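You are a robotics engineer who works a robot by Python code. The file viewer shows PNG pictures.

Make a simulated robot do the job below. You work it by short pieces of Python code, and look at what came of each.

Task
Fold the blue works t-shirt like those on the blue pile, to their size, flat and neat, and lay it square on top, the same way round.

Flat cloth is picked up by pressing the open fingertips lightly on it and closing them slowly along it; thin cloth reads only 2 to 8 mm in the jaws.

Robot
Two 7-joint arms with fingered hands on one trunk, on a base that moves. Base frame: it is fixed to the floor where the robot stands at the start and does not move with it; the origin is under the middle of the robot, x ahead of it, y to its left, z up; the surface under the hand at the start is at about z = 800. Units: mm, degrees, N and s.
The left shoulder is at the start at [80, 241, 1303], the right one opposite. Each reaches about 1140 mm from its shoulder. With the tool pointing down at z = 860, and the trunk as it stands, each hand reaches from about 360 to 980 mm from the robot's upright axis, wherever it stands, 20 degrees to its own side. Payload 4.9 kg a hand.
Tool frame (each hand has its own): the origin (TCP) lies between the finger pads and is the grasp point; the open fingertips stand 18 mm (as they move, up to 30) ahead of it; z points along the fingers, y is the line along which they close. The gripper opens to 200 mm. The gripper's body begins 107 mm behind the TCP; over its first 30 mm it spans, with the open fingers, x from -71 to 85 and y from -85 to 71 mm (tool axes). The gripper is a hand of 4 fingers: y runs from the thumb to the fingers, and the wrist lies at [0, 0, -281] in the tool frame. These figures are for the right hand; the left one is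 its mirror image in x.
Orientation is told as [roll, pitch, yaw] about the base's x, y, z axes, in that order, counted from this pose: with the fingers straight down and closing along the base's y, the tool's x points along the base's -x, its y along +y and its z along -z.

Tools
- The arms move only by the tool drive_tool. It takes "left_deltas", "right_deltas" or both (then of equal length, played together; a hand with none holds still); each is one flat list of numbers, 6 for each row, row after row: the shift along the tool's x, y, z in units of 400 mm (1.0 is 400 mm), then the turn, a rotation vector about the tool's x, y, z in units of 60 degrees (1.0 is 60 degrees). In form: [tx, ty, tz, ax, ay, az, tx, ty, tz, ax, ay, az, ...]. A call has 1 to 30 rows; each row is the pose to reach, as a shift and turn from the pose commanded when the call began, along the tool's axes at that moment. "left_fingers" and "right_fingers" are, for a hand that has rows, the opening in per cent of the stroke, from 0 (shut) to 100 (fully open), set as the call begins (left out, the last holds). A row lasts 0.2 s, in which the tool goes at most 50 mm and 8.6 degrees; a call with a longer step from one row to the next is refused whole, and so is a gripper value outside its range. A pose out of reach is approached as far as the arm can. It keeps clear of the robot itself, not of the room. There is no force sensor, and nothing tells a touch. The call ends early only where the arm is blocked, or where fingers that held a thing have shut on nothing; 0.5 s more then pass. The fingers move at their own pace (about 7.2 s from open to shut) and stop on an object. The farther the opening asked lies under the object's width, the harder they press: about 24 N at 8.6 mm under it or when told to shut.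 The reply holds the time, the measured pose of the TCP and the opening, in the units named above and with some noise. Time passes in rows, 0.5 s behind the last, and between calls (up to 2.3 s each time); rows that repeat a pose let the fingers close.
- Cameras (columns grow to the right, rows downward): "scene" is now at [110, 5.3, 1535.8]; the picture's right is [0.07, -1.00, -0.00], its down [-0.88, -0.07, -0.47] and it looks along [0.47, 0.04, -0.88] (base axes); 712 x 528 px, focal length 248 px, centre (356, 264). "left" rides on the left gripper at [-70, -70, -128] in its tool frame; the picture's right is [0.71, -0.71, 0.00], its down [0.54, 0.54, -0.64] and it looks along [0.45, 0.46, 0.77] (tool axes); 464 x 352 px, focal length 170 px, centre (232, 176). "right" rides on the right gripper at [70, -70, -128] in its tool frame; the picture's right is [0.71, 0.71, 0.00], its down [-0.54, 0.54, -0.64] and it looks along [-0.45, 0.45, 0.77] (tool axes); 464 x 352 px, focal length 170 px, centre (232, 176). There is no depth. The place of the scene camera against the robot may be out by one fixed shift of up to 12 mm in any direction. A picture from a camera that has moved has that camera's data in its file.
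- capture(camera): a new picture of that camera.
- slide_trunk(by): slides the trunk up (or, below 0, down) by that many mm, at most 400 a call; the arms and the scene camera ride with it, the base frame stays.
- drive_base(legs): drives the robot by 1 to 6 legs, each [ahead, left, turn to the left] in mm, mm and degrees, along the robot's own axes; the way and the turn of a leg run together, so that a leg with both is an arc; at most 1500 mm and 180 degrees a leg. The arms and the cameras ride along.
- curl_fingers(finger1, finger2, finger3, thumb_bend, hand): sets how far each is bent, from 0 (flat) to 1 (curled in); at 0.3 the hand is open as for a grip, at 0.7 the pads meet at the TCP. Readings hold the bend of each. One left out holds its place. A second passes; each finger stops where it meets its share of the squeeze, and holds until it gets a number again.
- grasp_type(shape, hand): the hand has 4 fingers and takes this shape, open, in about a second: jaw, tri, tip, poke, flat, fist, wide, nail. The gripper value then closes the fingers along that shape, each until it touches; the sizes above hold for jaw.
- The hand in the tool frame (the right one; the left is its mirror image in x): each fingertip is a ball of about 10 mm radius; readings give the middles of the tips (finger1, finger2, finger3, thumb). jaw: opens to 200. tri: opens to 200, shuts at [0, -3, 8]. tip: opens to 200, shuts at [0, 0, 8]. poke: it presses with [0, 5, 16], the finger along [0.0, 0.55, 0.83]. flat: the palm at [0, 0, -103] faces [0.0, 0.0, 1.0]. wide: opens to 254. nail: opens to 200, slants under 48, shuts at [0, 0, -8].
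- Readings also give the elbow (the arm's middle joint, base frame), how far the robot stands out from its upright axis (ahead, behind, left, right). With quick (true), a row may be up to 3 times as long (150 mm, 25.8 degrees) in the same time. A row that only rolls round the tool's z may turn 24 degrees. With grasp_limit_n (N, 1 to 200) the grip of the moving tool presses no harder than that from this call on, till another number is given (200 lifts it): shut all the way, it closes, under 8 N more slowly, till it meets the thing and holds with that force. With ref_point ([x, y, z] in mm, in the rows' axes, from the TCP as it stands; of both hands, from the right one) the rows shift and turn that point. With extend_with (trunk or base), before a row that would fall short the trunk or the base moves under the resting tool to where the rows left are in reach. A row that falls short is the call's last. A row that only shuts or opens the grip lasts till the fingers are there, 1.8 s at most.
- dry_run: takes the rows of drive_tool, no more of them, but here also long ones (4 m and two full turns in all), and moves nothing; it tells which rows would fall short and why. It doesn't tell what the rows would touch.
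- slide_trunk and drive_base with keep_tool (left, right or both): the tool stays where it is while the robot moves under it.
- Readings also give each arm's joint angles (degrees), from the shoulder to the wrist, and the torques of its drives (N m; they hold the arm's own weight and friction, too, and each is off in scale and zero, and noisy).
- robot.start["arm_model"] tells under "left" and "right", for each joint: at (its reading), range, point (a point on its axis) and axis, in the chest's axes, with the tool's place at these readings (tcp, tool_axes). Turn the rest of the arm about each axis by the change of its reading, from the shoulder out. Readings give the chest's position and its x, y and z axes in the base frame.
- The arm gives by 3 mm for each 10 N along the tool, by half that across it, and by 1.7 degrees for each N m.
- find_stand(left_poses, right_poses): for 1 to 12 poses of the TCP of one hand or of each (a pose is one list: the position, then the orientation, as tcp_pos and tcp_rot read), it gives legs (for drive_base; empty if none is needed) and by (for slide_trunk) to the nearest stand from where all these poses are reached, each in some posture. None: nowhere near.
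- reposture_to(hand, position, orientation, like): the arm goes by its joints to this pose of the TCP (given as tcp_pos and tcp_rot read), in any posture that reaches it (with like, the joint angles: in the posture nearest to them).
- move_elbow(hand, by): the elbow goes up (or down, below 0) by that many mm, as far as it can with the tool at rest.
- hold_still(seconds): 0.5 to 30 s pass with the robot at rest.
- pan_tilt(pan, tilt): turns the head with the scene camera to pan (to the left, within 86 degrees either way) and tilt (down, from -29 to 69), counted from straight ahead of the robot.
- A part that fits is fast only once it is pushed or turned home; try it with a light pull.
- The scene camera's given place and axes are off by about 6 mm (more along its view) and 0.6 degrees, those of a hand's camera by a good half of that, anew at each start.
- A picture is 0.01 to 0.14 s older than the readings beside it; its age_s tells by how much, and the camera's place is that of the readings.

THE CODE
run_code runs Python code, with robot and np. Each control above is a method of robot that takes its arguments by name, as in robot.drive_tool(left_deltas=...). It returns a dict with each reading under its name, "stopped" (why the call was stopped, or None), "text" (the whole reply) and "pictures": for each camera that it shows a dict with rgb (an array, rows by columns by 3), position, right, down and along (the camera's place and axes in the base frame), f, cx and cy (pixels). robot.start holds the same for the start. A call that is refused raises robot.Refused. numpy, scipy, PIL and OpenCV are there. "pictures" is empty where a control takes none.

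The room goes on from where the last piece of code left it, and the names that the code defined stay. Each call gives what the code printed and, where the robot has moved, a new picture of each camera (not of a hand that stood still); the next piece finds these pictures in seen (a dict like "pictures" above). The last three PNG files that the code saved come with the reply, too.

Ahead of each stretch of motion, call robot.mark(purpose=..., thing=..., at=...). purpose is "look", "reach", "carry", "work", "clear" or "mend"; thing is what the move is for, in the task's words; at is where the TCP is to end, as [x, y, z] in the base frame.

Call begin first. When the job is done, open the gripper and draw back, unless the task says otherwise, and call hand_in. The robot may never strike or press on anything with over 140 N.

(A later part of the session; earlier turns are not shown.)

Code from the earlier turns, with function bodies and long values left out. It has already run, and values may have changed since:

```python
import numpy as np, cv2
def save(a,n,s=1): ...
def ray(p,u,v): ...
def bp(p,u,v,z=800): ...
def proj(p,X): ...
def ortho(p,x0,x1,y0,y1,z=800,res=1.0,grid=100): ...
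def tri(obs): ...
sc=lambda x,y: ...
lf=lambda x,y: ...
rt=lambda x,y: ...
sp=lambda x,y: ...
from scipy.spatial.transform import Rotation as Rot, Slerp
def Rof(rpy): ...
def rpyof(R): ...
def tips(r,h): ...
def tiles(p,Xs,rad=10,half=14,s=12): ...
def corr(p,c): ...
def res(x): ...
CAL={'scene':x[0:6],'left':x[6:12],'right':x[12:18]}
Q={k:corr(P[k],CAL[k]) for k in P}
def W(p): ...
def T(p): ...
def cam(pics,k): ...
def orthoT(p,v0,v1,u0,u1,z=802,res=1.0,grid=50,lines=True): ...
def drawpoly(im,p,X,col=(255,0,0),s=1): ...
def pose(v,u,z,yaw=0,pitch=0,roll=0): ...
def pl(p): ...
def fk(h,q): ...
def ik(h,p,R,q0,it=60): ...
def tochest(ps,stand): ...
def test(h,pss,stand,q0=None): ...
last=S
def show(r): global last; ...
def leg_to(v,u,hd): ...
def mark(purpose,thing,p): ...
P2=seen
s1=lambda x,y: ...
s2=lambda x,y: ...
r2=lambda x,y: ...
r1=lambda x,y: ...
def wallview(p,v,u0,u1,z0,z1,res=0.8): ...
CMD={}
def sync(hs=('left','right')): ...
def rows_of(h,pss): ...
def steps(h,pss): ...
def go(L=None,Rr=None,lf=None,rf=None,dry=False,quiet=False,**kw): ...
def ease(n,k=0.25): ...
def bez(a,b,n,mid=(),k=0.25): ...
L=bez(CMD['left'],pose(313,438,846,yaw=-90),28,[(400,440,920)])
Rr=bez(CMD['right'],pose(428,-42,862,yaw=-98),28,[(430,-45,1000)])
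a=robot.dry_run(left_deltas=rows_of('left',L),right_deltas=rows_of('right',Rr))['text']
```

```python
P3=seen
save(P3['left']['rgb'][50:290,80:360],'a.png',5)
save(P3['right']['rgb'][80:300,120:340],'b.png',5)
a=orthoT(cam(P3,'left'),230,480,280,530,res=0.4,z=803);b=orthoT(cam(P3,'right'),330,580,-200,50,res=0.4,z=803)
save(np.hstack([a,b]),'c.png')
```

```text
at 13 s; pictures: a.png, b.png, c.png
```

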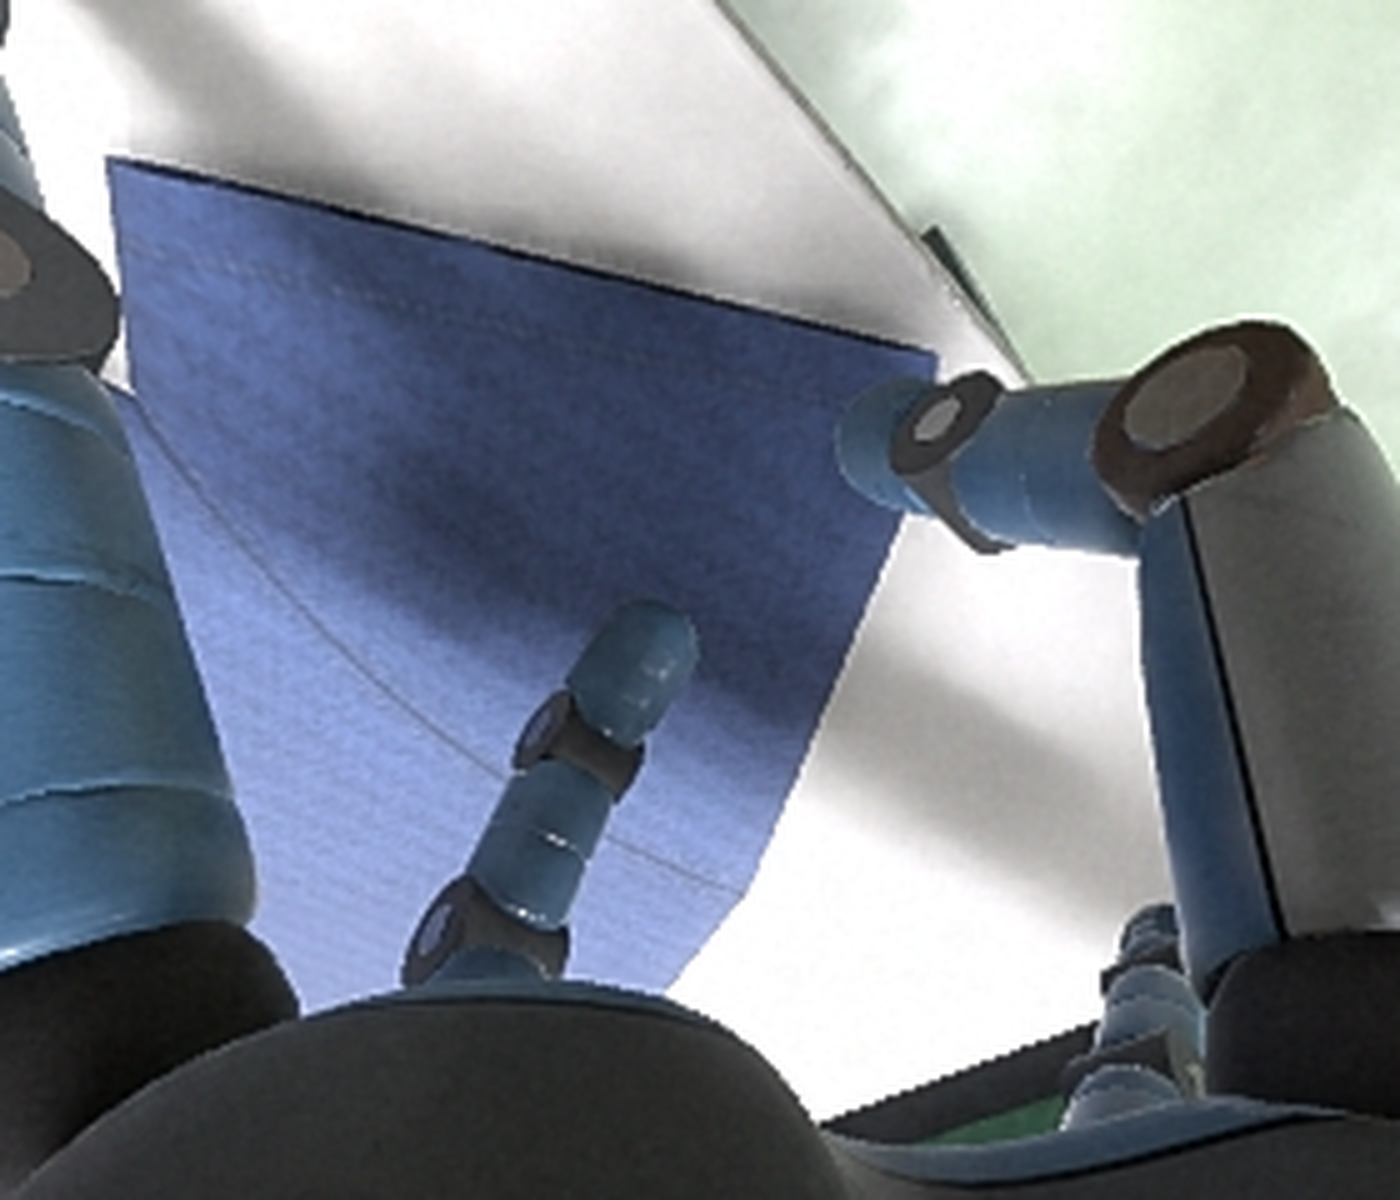

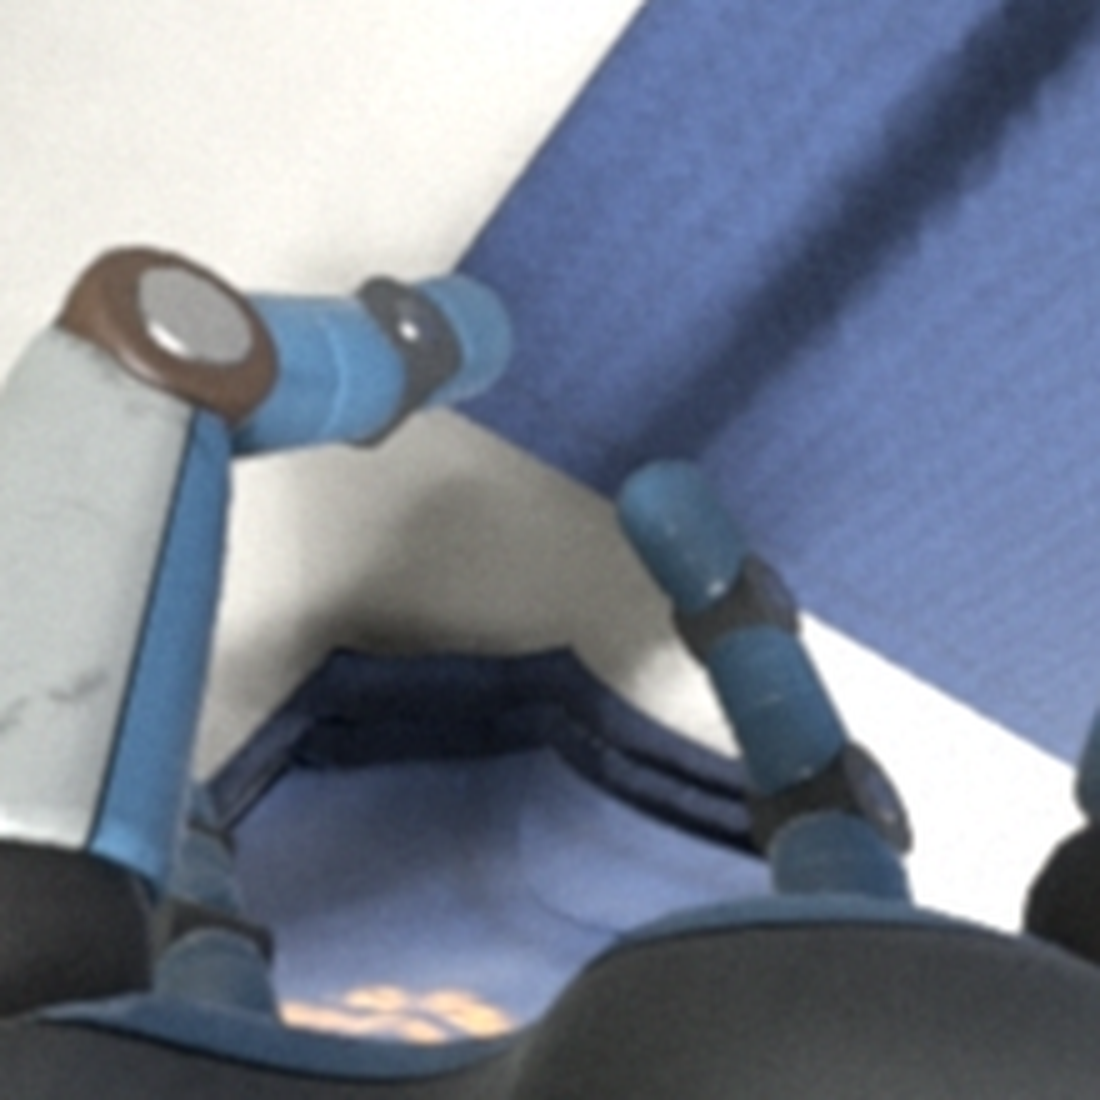

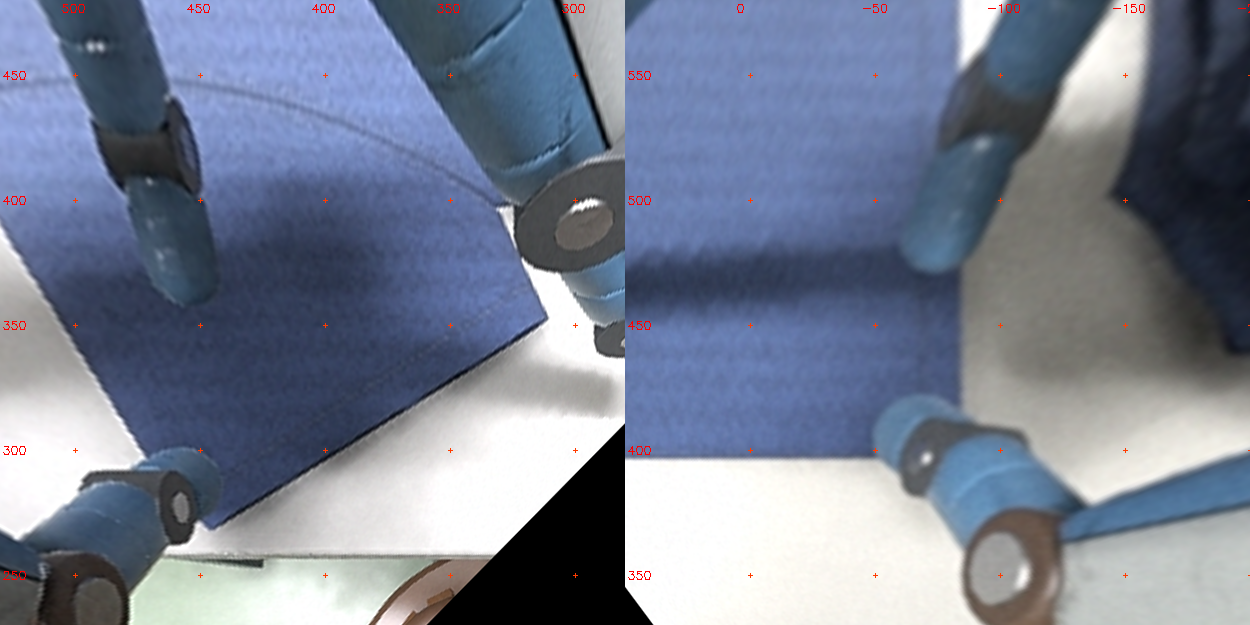

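```python
r=go(bez(CMD['left'],pose(315,440,818.5,yaw=-90),6),bez(CMD['right'],pose(432,-40,818.5,yaw=-103),6))
```

```text
t 14.5 stopped None base [ 24. 171.] 0.2 chest z 1419.2
  left [314.1 439.5 820.9] [  0.    0.1 -89.8] w 46.4 q [78, 72, -145, 139, 34, -74, 79]
  right [430.4 -40.6 820.4] [-1.000e-01 -3.000e-01 -1.029e+02] w 38.2 q [74, 55, -126, 128, 42, -89, 78]
   left err [-0.9 -0.5  2.4] tips [-0.2, 32.5, 7.7] [0.1, -33.4, 8.2] tau [-0.63, 19.96, 8.32, 12.17, 0.06, -0.4, -0.48]
   right err [-1.6 -0.6  1.9] tips [0.1, 27.6, 7.8] [-0.6, -29.1, 8.1] tau [0.29, 14.68, 11.02, 7.04, 0.02, 0.24, -0.01]
at 15 s; pictures: scene, right, left
```

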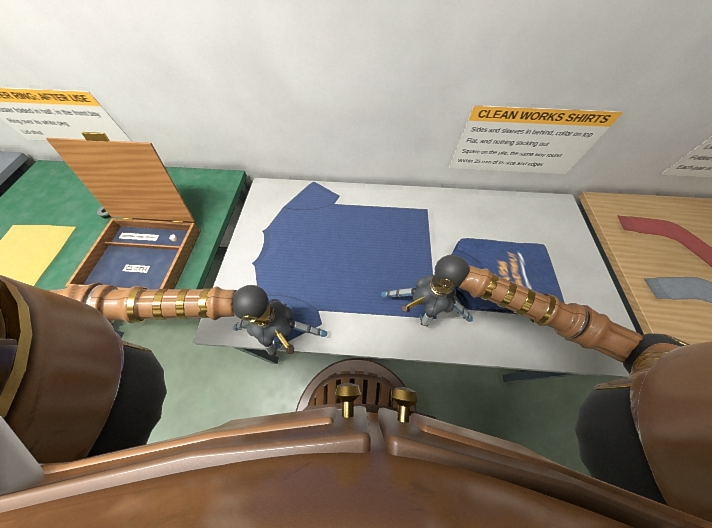

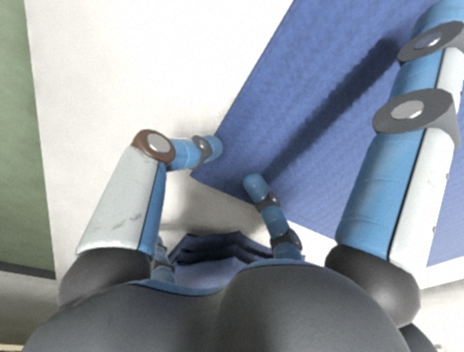

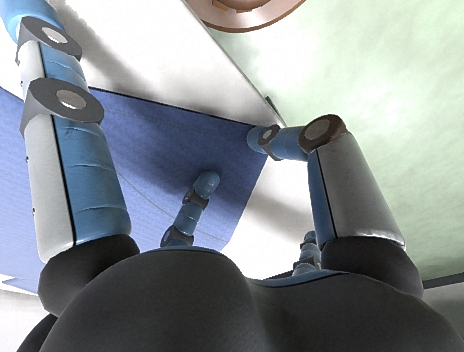

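```python
r=go(bez(CMD['left'],pose(315,440,815.5,yaw=-90),2),bez(CMD['right'],pose(432,-40,815.5,yaw=-103),2))
```

```text
t 15.5 stopped None base [ 24. 171.] 0.2 chest z 1419.2
  left [314.1 439.5 820.2] [  0.    0.1 -89.8] w 47.1 q [78, 72, -145, 139, 35, -74, 79]
  right [430.3 -40.5 820.1] [  -0.    -0.2 -102.9] w 38.1 q [74, 55, -126, 128, 42, -88, 78]
   left err [-0.9 -0.5  4.7] tips [-0.3, 32.5, 7.8] [0.2, -31.7, 8.3] tau [-1.0, 19.23, 7.16, 9.23, -0.16, -0.08, -0.37]
   right err [-1.7 -0.5  4.6] tips [0.1, 27.6, 7.8] [-0.2, -28.3, 7.6] tau [0.34, 14.91, 8.22, 5.83, 0.23, 0.21, -0.03]
at 15 s; pictures: scene
```

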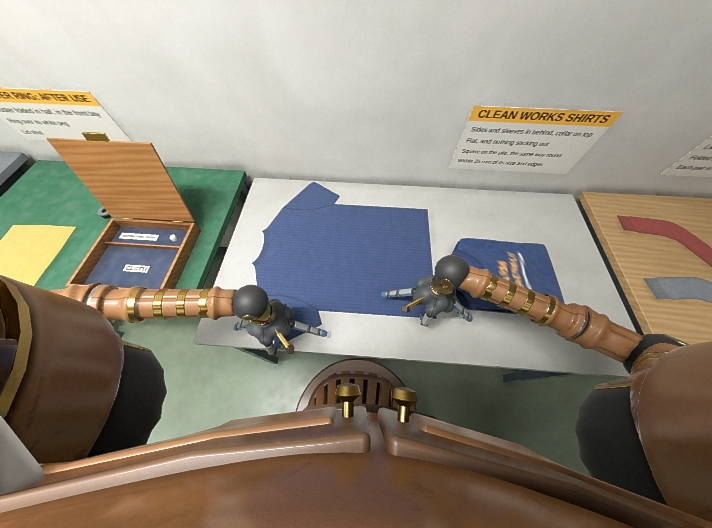

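```python
def slide(h,d,n,dz=0,rate=2.8):
    p,R=CMD[h];d=W(d);Ln=np.linalg.norm(d)
    return [(p+(d/Ln*min(Ln,rate*(i+1)) if Ln>0 else 0)+[0,0,dz*min(1,(i+1)/3)],R) for i in range(n)]
r=go(slide('left',[21,0,0],11,dz=1),slide('right',[17*.974,-17*.225,0],11,dz=1),lf=0,rf=0)
def zoom(pics=None,n='a.png',hs=('left','right')):
    ims=[]
    for h in hs:
        p=robot.capture(camera=h)['pictures'][h] if (pics is None or h not in pics) else pics[h]
        ims.append(p['rgb'][80:260,142:322])
    save(np.hstack(ims),n,4)
zoom(r['pictures'])
```

```text
t 18.2 stopped None base [ 24. 171.] 0.2 chest z 1418.4
  left [334.7 438.9 821.3] [  0.    0.  -89.7] w 0.0 q [76, 73, -142, 137, 38, -73, 78]
  right [446.9 -43.4 820.6] [-1.000e-01 -2.000e-01 -1.029e+02] w 0.0 q [73, 55, -123, 126, 43, -88, 77]
   left err [-1.3 -1.1  4.8] tips [0.6, 8.4, 7.5] [-0.1, -10.0, 9.3] tau [-0.92, 19.56, 8.14, 8.69, -0.39, -0.11, -0.36]
   right err [-1.6  0.4  4.1] tips [-0.7, 8.7, 8.6] [0.6, -10.6, 9.2] tau [0.33, 15.2, 9.69, 5.28, -0.14, 0.02, -0.07]
at 18 s; pictures: scene, right, left, a.png
```

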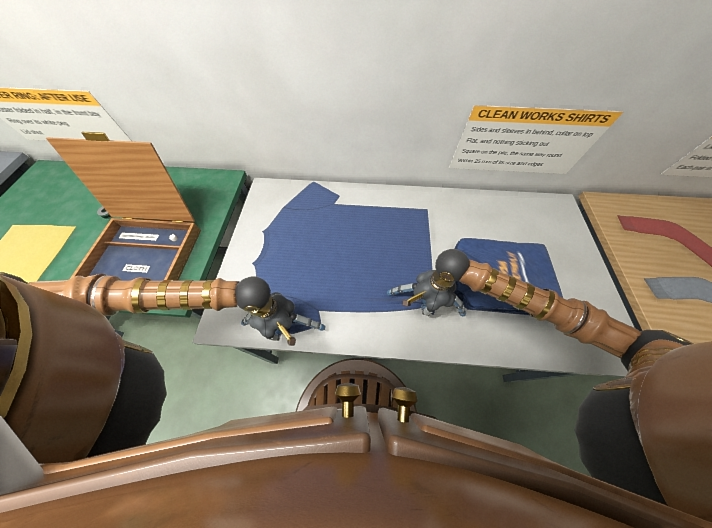

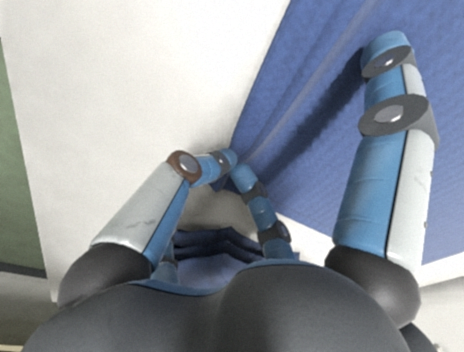

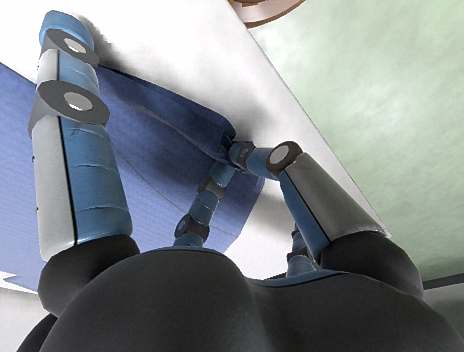

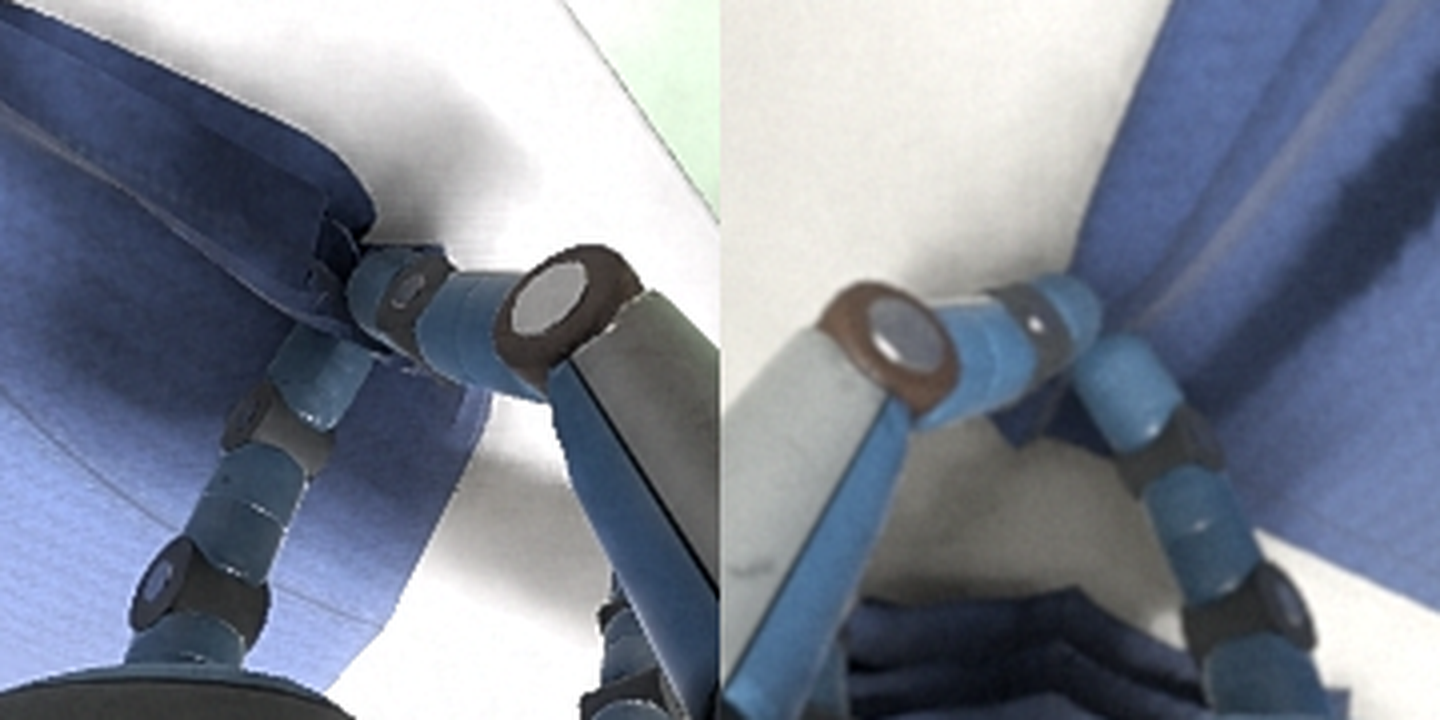

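```python
print(r['left_fingertips'],r['right_fingertips'],r['left_bend'])
def pp(v,u,z,yaw=0,pitch=0,roll=0):   # pose by the pinch point (middle of the tips)
    p,R=pose(v,u,z,yaw,pitch,roll);return p-R@[0,0,8],R
def arcL(a): 
    t=np.radians(a);rad=171-10*np.sin(t)
    return pp(507-rad*np.cos(t),440,812+(rad-8)*np.sin(t),yaw=-90,pitch=40*min(1,a/150))
def arcR(a):
    t=np.radians(a);rad=59-3*np.sin(t)
    return pp(507-rad*np.cos(t),-44,812+(rad-6)*np.sin(t),yaw=-103+13*min(1,max(0,a-40)/50),pitch=40*min(1,a/150))
mark('work','fold the near side and sleeve of the blue t-shirt in',[680,440,840])
A=ease(12)*85
go([arcL(a) for a in A],[arcR(a) for a in A],dry=True)
r=go([arcL(a) for a in A],[arcR(a) for a in A])
zoom(r['pictures'])
save(r['pictures']['scene']['rgb'][160:370,190:530],'b.png',4)
```

```text
[[-130.8, 0.6, -0.6], [0.6, 8.4, 7.5], [129.8, -0.4, -1.6], [-0.1, -10.0, 9.3]] [[127.3, -0.1, 0.9], [-0.7, 8.7, 8.6], [-127.0, 0.1, 1.5], [0.6, -10.6, 9.2]] [0.15, 0.7, 0.15, 0.7]
[(np.float64(25.1), np.float64(2.4)), (np.float64(8.8), np.float64(3.3))]
every row is in reach
left fingertips at the last pose, as now bent (base frame): [[575.0, 98.0, 974.0], [629.0, 218.0, 963.0], [674.0, 340.0, 974.0], [613.0, 225.0, 969.0]]
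right fingertips at the last pose, as now bent (base frame): [[500.0, -115.0, 869.0], [454.0, -233.0, 860.0], [399.0, -348.0, 871.0], [438.0, -226.0, 866.0]]
t 21.1 stopped None base [ 24. 171.] 0.2 chest z 1418.7
  left [495.  440.3 973.3] [-22.5   0.  -90. ] w 0.0 q [58, 83, -110, 116, 94, -87, 58]
  right [503.8 -43.7 871.2] [-22.7  -0.5 -91.2] w 0.0 q [57, 58, -104, 107, 74, -100, 58]
   left err [-1.   0.3  1.5] tips [0.6, 8.4, 7.5] [-0.1, -10.0, 9.3] tau [-0.13, 26.84, 14.35, 5.93, 0.5, -0.55, -0.39]
   right err [-1.4  0.3  2. ] tips [-0.7, 8.7, 8.6] [0.6, -10.6, 9.2] tau [1.46, 21.7, 13.31, 5.97, 0.5, -0.19, -0.11]
Traceback (most recent call last):
  File "code19", line 16, in <module>
    save(r['pictures']['scene']['rgb'][160:370,190:530],'b.png',4)
         ~~~~~~~~~~~~~^^^^^^^^^
KeyError: 'scene'
at 22 s; pictures: scene, right, left, a.png
```

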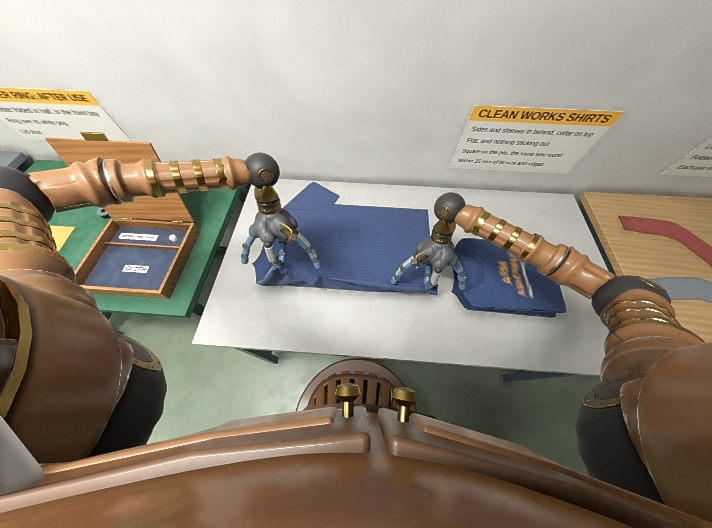

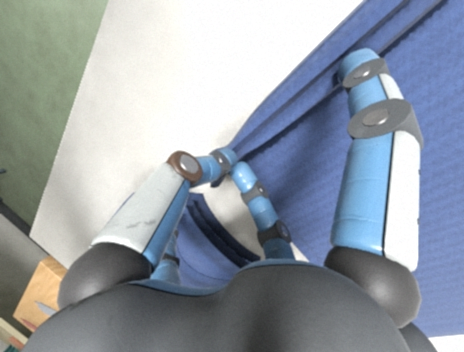

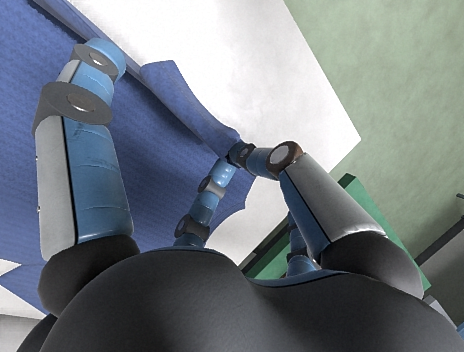

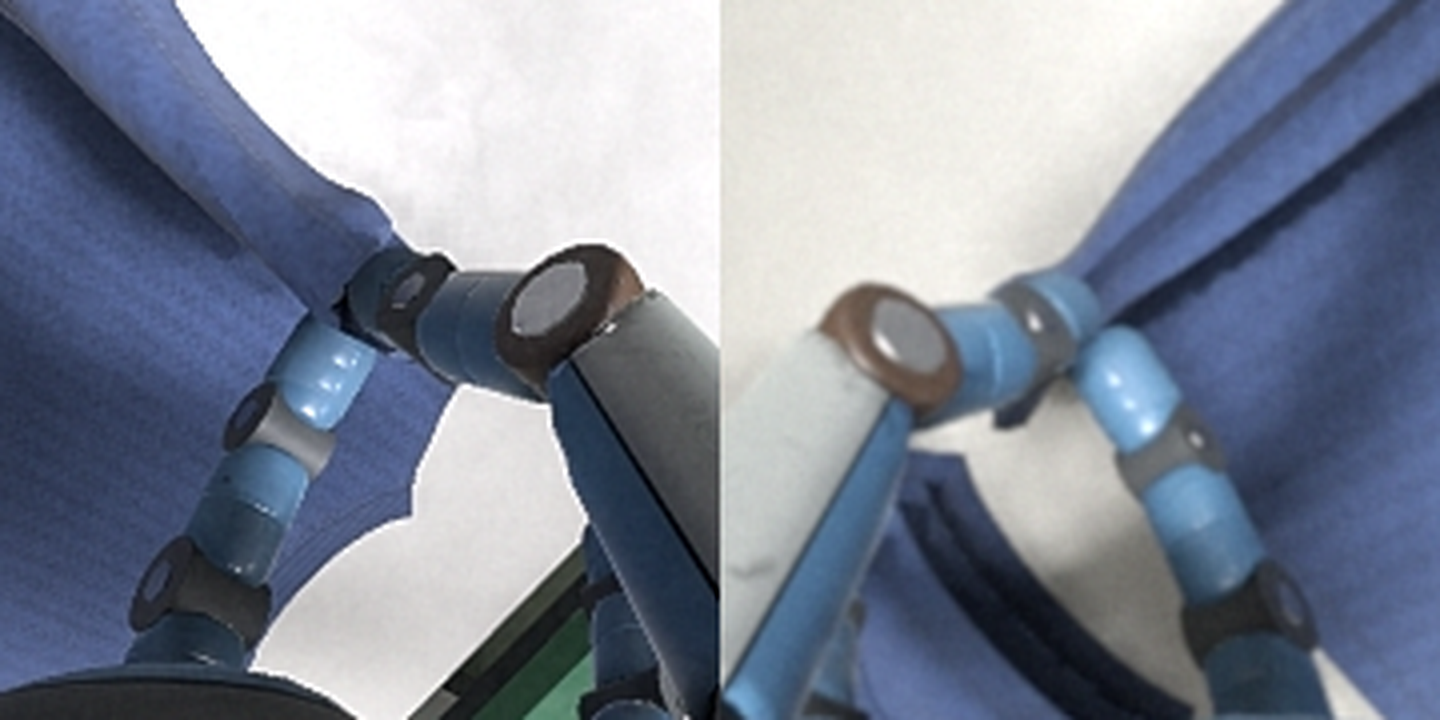

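```python
P4=seen
save(P4['scene']['rgb'][170:340,220:500],'a.png',5)
save(P4['right']['rgb'],'b.png',3)
save(P4['left']['rgb'],'c.png',3)
```

```text
at 22 s; pictures: a.png, b.png, c.png
```

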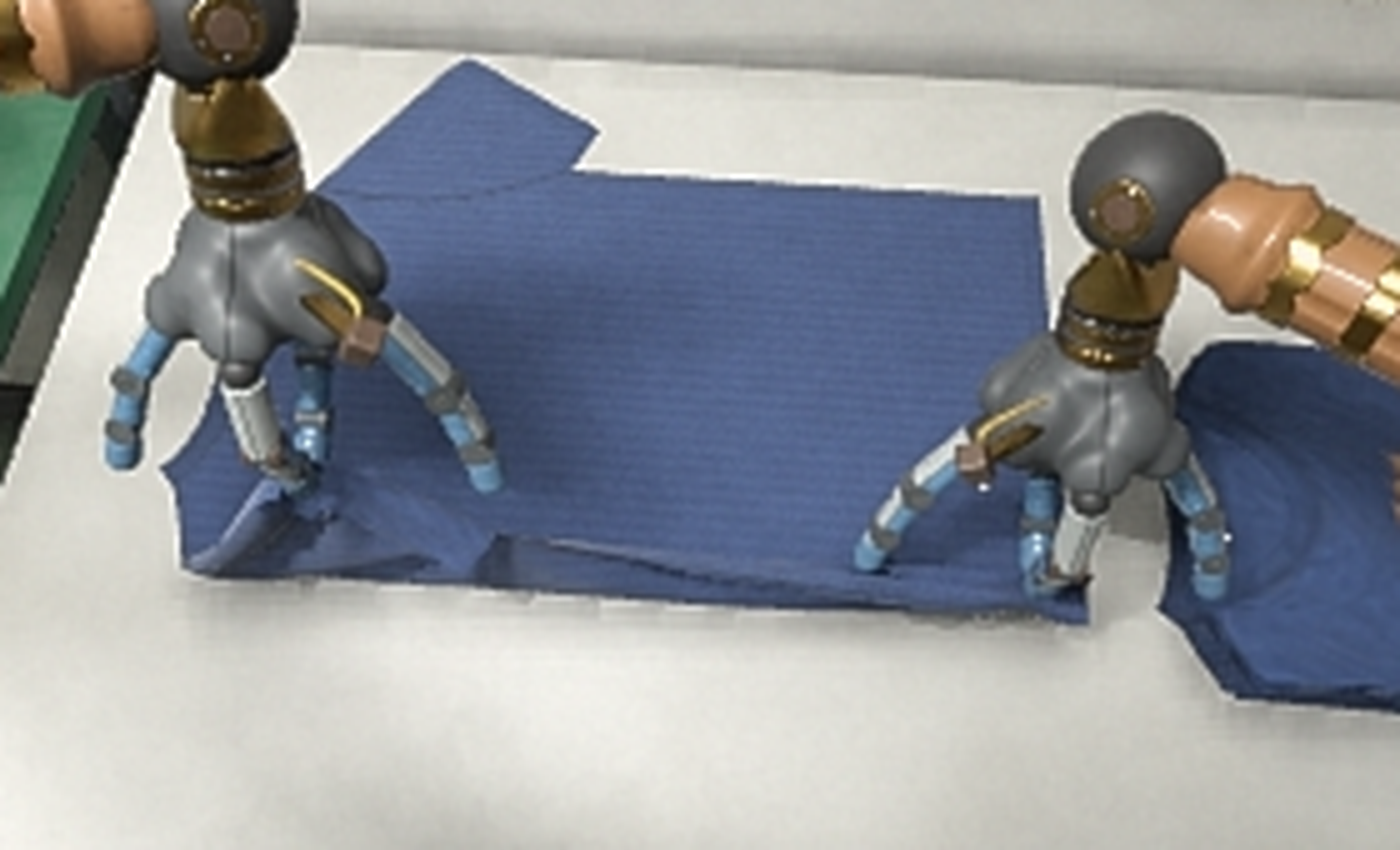

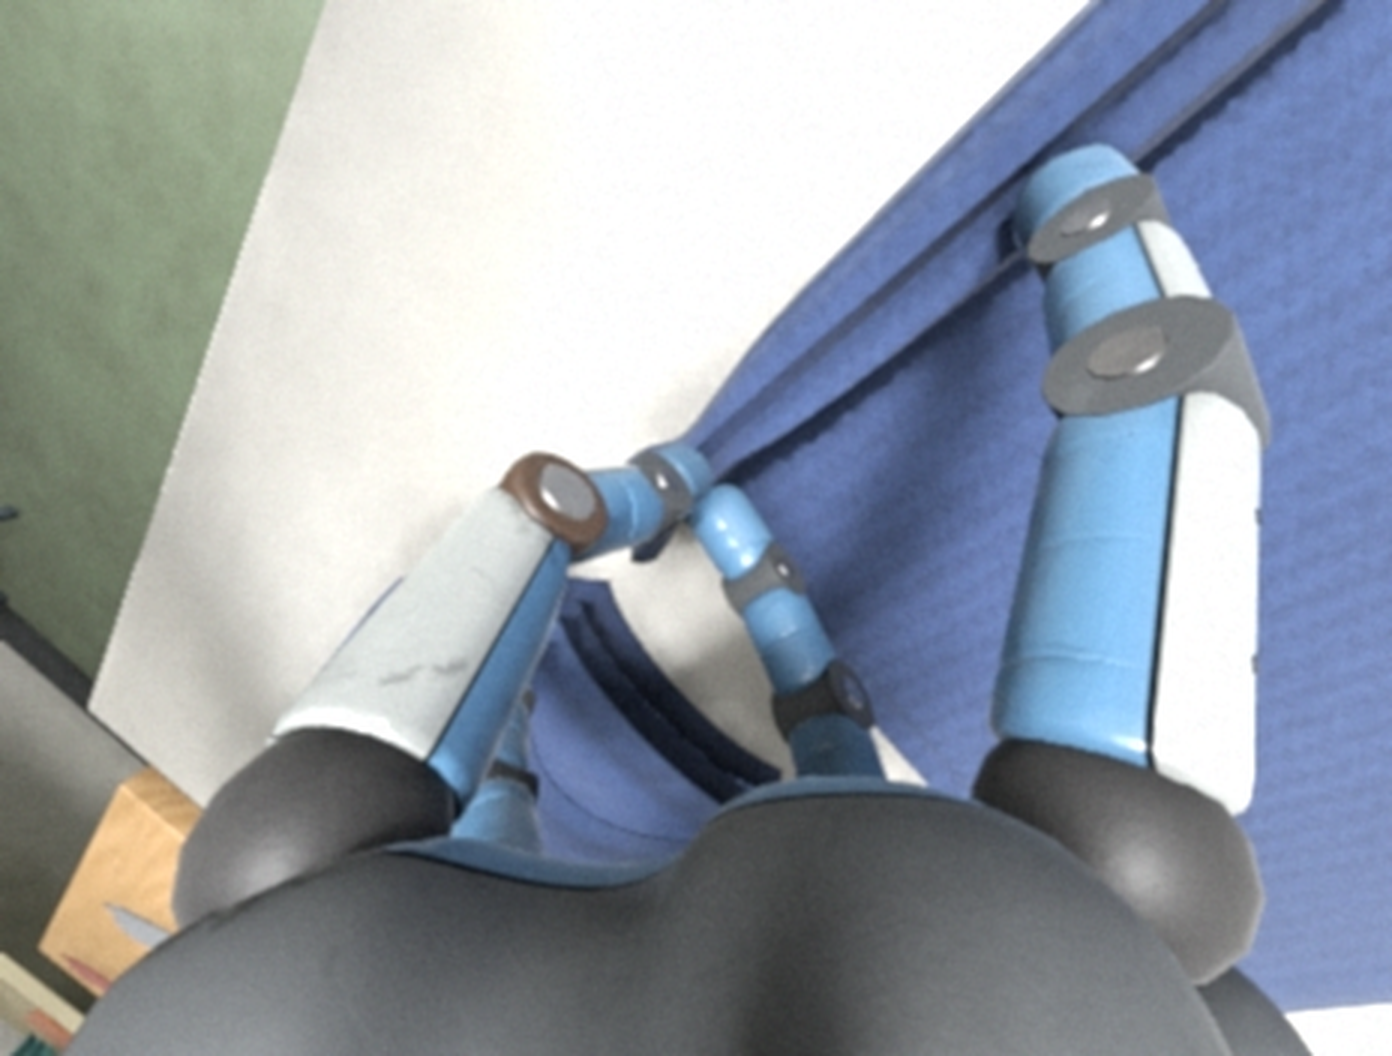

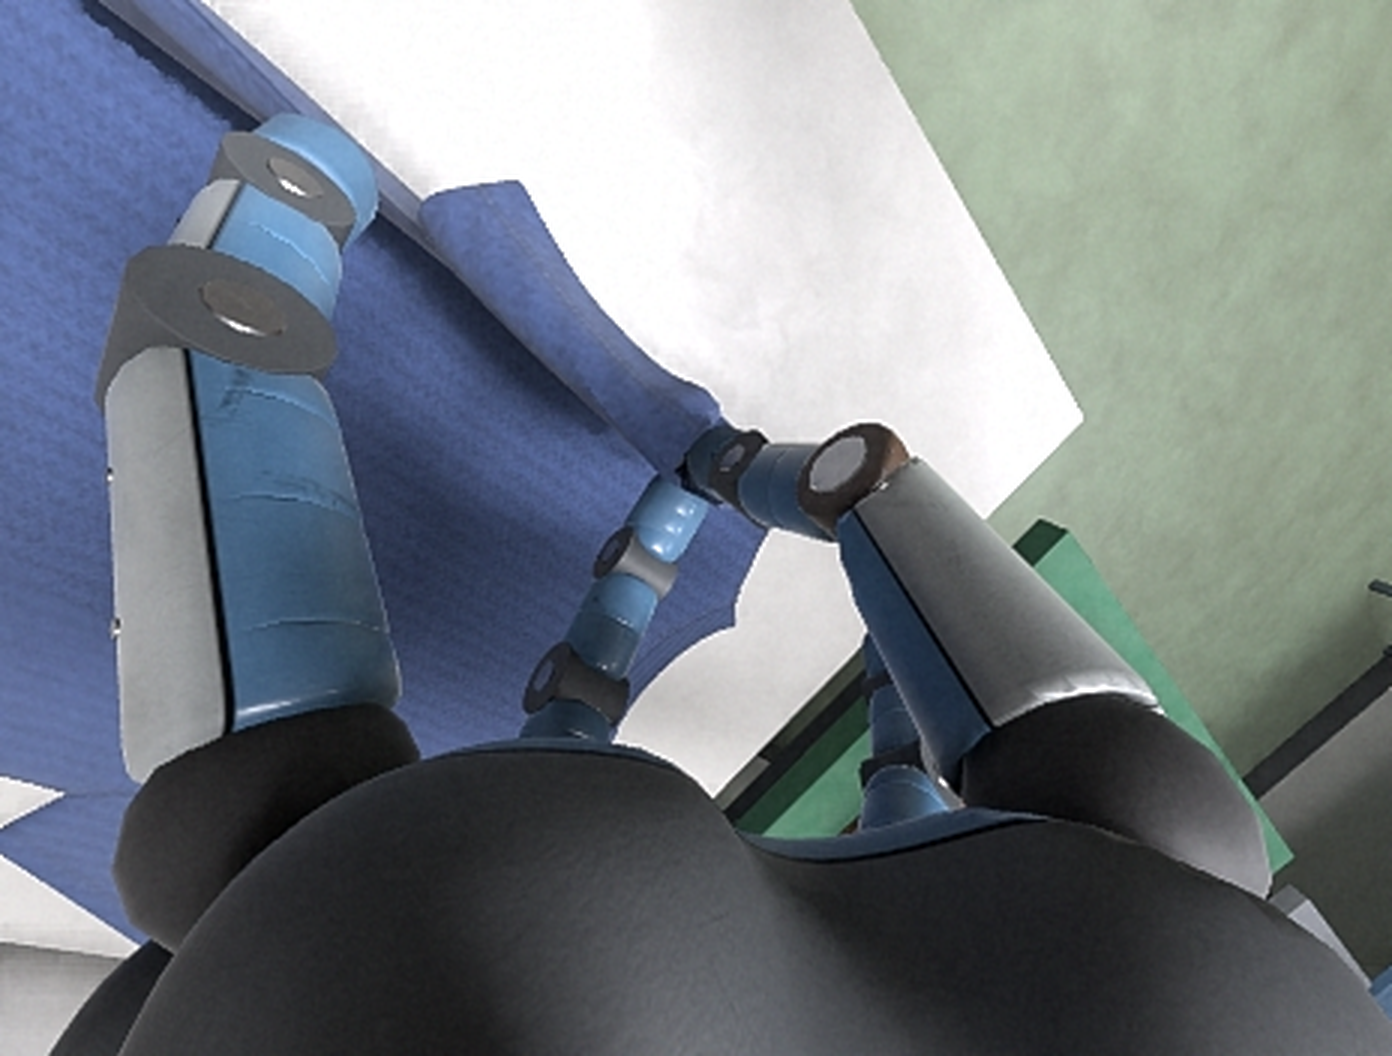

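```python
def PP(h): p,R=CMD[h];return T(p+R@[0,0,8])
print(PP('left'),PP('right'))
Ls=[];Rs=[]
for e in ease(15):
    a=85+e*(173-85);t=np.radians(a);rad=172-11*np.sin(t)
    Ls.append(pp(507-rad*np.cos(t),440,812+(rad-8)*np.sin(t)-4*e,yaw=-90,pitch=22.7+e*15))
    a=85+e*(143-85);t=np.radians(a);rad=56+6*e
    Rs.append(pp(507-rad*np.cos(t),-44,812+(rad-6)*np.sin(t)-3*e,yaw=-91,pitch=22.7+e*15,roll=-9*min(1,1.5*e)))
for ps in Rs[::3]+Rs[-1:]: print(T(ps[0]+ps[1]@[0,0,8]).round(),T(ps[0]+ps[1]@[127,0,1]).round(),T(ps[0]+ps[1]@[-127,0,1]).round())
print(T(Ls[-1][0]+Ls[-1][1]@[0,0,8]))
go(Ls,Rs,dry=True)
```

```text
[492.96460888 440.         964.45569702] [502.11828344 -44.         861.82110737]
[503. -44. 862.] [508.  83. 867.] [ 504. -171.  870.]
[514. -44. 862.] [516.  83. 862.] [ 518. -170.  875.]
[529. -44. 860.] [527.  83. 853.] [ 537. -169.  879.]
[542. -44. 854.] [537.  83. 842.] [ 555. -168.  877.]
[554. -44. 845.] [548.  83. 834.] [ 568. -168.  868.]
[557. -44. 843.] [550.  83. 831.] [ 571. -168.  865.]
[676.38736766 440.         827.82319881]
[(np.float64(21.1), np.float64(1.3)), (np.float64(5.3), np.float64(1.7))]
every row is in reach
left fingertips at the last pose, as now bent (base frame): [[749.0, 44.0, 831.0], [798.0, 149.0, 824.0], [836.0, 257.0, 831.0], [784.0, 155.0, 835.0]]
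right fingertips at the last pose, as now bent (base frame): [[532.0, -142.0, 830.0], [504.0, -254.0, 839.0], [464.0, -359.0, 860.0], [489.0, -247.0, 850.0]]
at 25 s; pictures: scene
```

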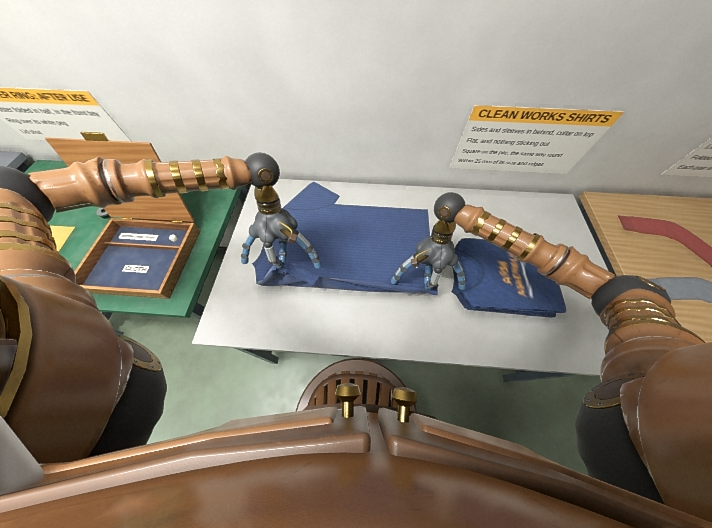

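```python
r=go(Ls,Rs)
def snap(k='scene'): return robot.capture(camera=k)['pictures'][k]
def view(v0=300,v1=1060,u0=-250,u1=700,z=805,res=0.7,n='b.png'):
    p=corr(snap(),CAL['scene']);save(orthoT(p,v0,v1,u0,u1,z=z,res=res),n);return p
zoom(r['pictures']);p=view()
```

```text
t 31.2 stopped None base [ 24. 171.] 0.2 chest z 1418.4
  left [680.9 440.1 835.6] [-37.4   0.2 -90. ] w 0.0 q [26, 70, -108, 47, 101, -98, 22]
  right [559.7 -43.1 851. ] [-37.5  -8.3 -85.6] w 0.0 q [36, 67, -108, 81, 91, -101, 49]
   left err [-0.4  0.1  1.4] tips [0.6, 8.4, 7.5] [-0.1, -10.0, 9.3] tau [-0.35, 37.67, 11.58, 3.55, 0.38, -1.39, -0.35]
   right err [-1.7 -0.3  2. ] tips [-0.7, 8.7, 8.6] [-1.0, -8.2, 9.2] tau [1.04, 27.63, 13.24, 2.13, 0.33, -0.46, -0.37]
at 33 s; pictures: scene, right, left, a.png, b.png
```

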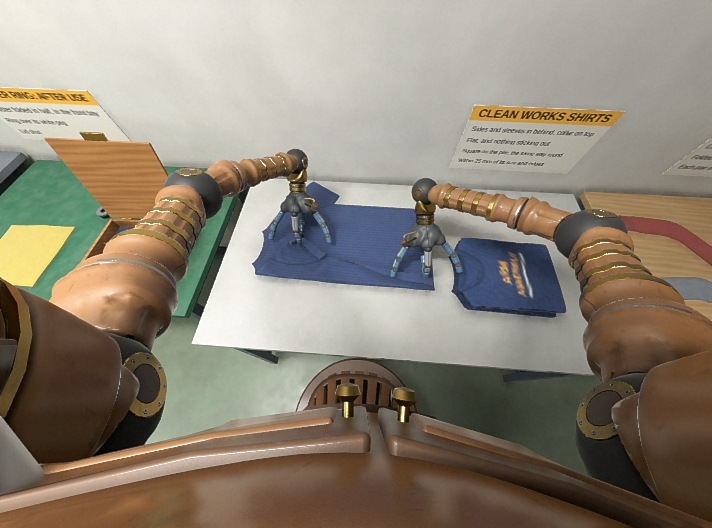

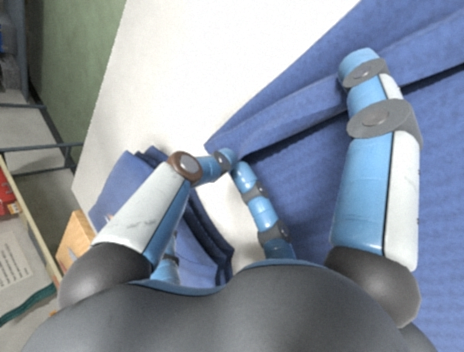

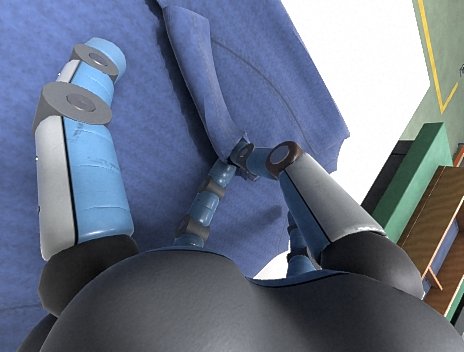

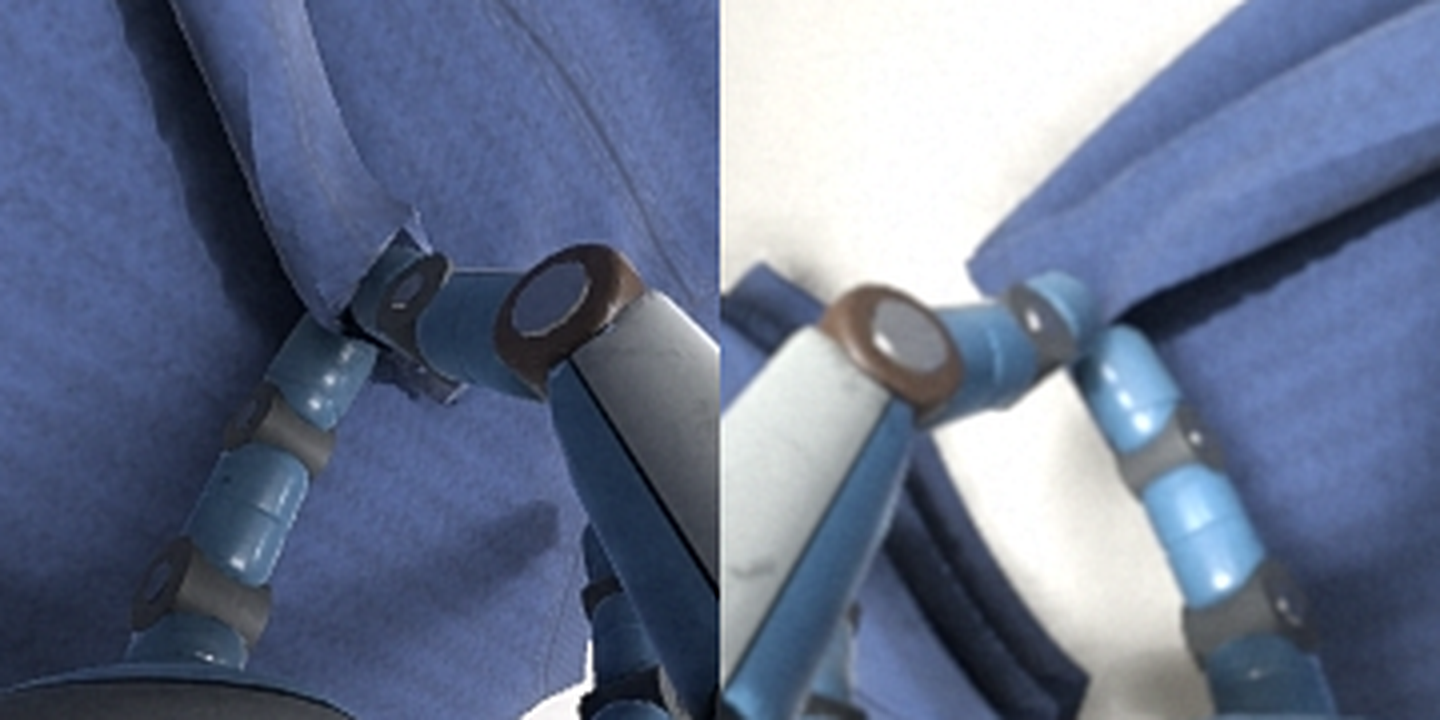

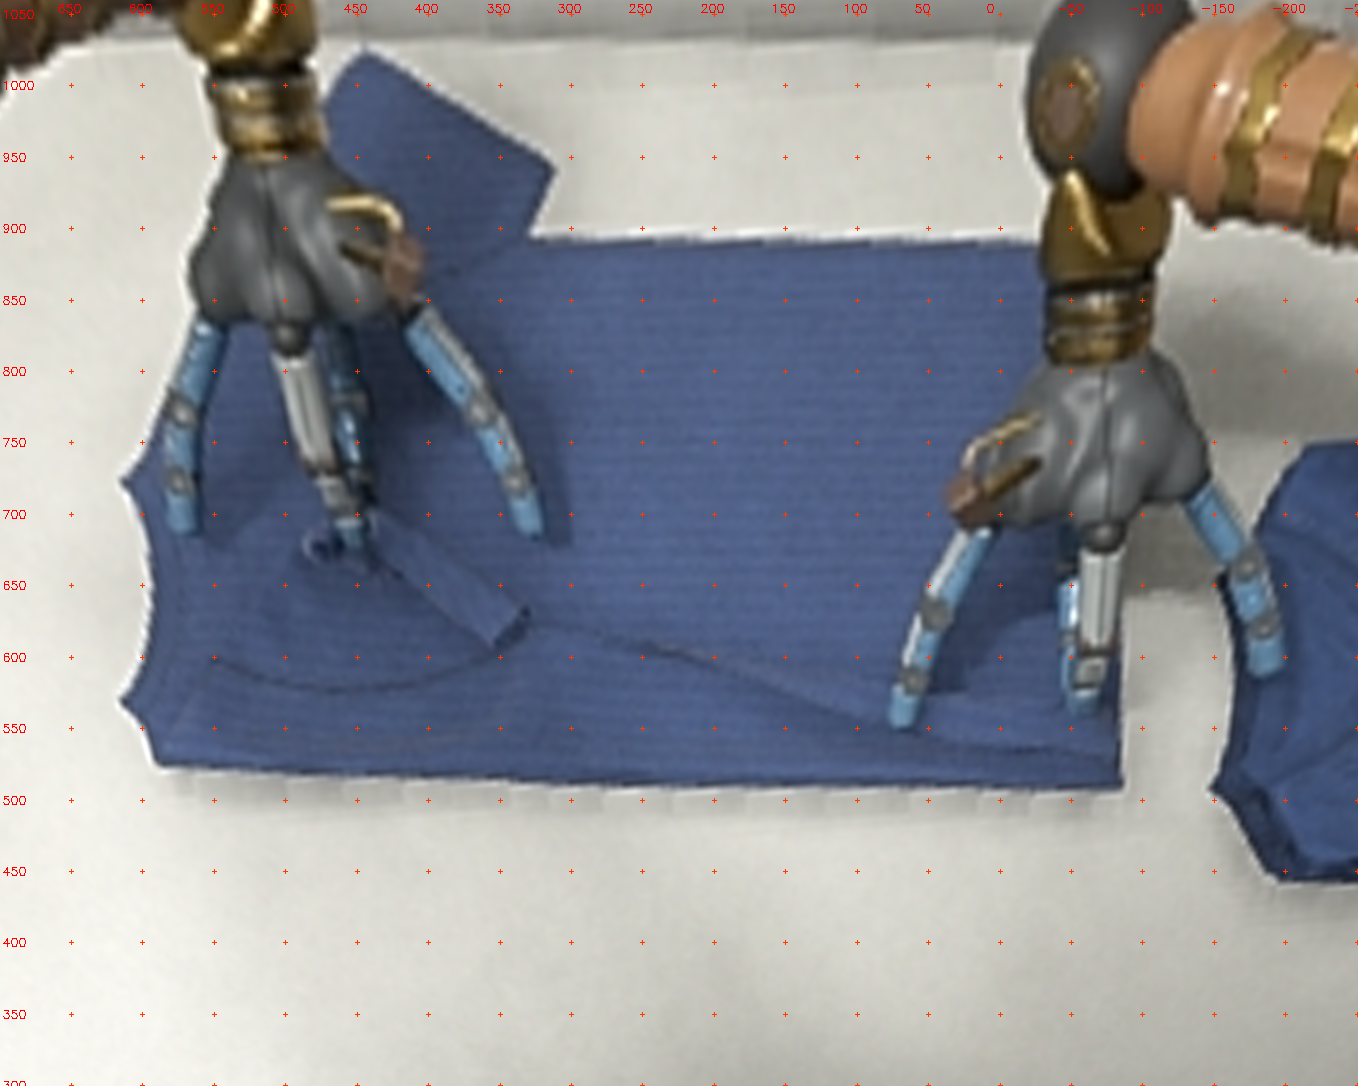

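```python
r=go(bez(CMD['left'],pp(658,442,828,yaw=-90,pitch=37.7),4),None)
p=view(v0=450,v1=800,res=0.7)
```

```text
t 36.7 stopped None base [ 24. 171.] 0.2 chest z 1417.9
  left [662.8 442.3 836.2] [-37.7  -0.3 -89.9] w 0.0 q [29, 70, -110, 53, 102, -96, 25]
  right [559.8 -43.3 851. ] [-37.5  -8.3 -85.6] w 0.0 q [36, 67, -108, 81, 91, -101, 49]
   left err [-0.1  0.3  1.9] tips [0.6, 8.4, 7.5] [-0.1, -10.0, 9.3] tau [-1.86, 35.6, 12.32, 3.43, 0.71, -1.43, -0.42]
   right err [-1.6 -0.5  2. ] tips [-0.7, 8.7, 8.6] [-1.0, -8.2, 9.2] tau [-0.06, 28.68, 13.93, 2.62, 0.68, -0.49, -0.22]
at 37 s; pictures: scene, left, b.png
```

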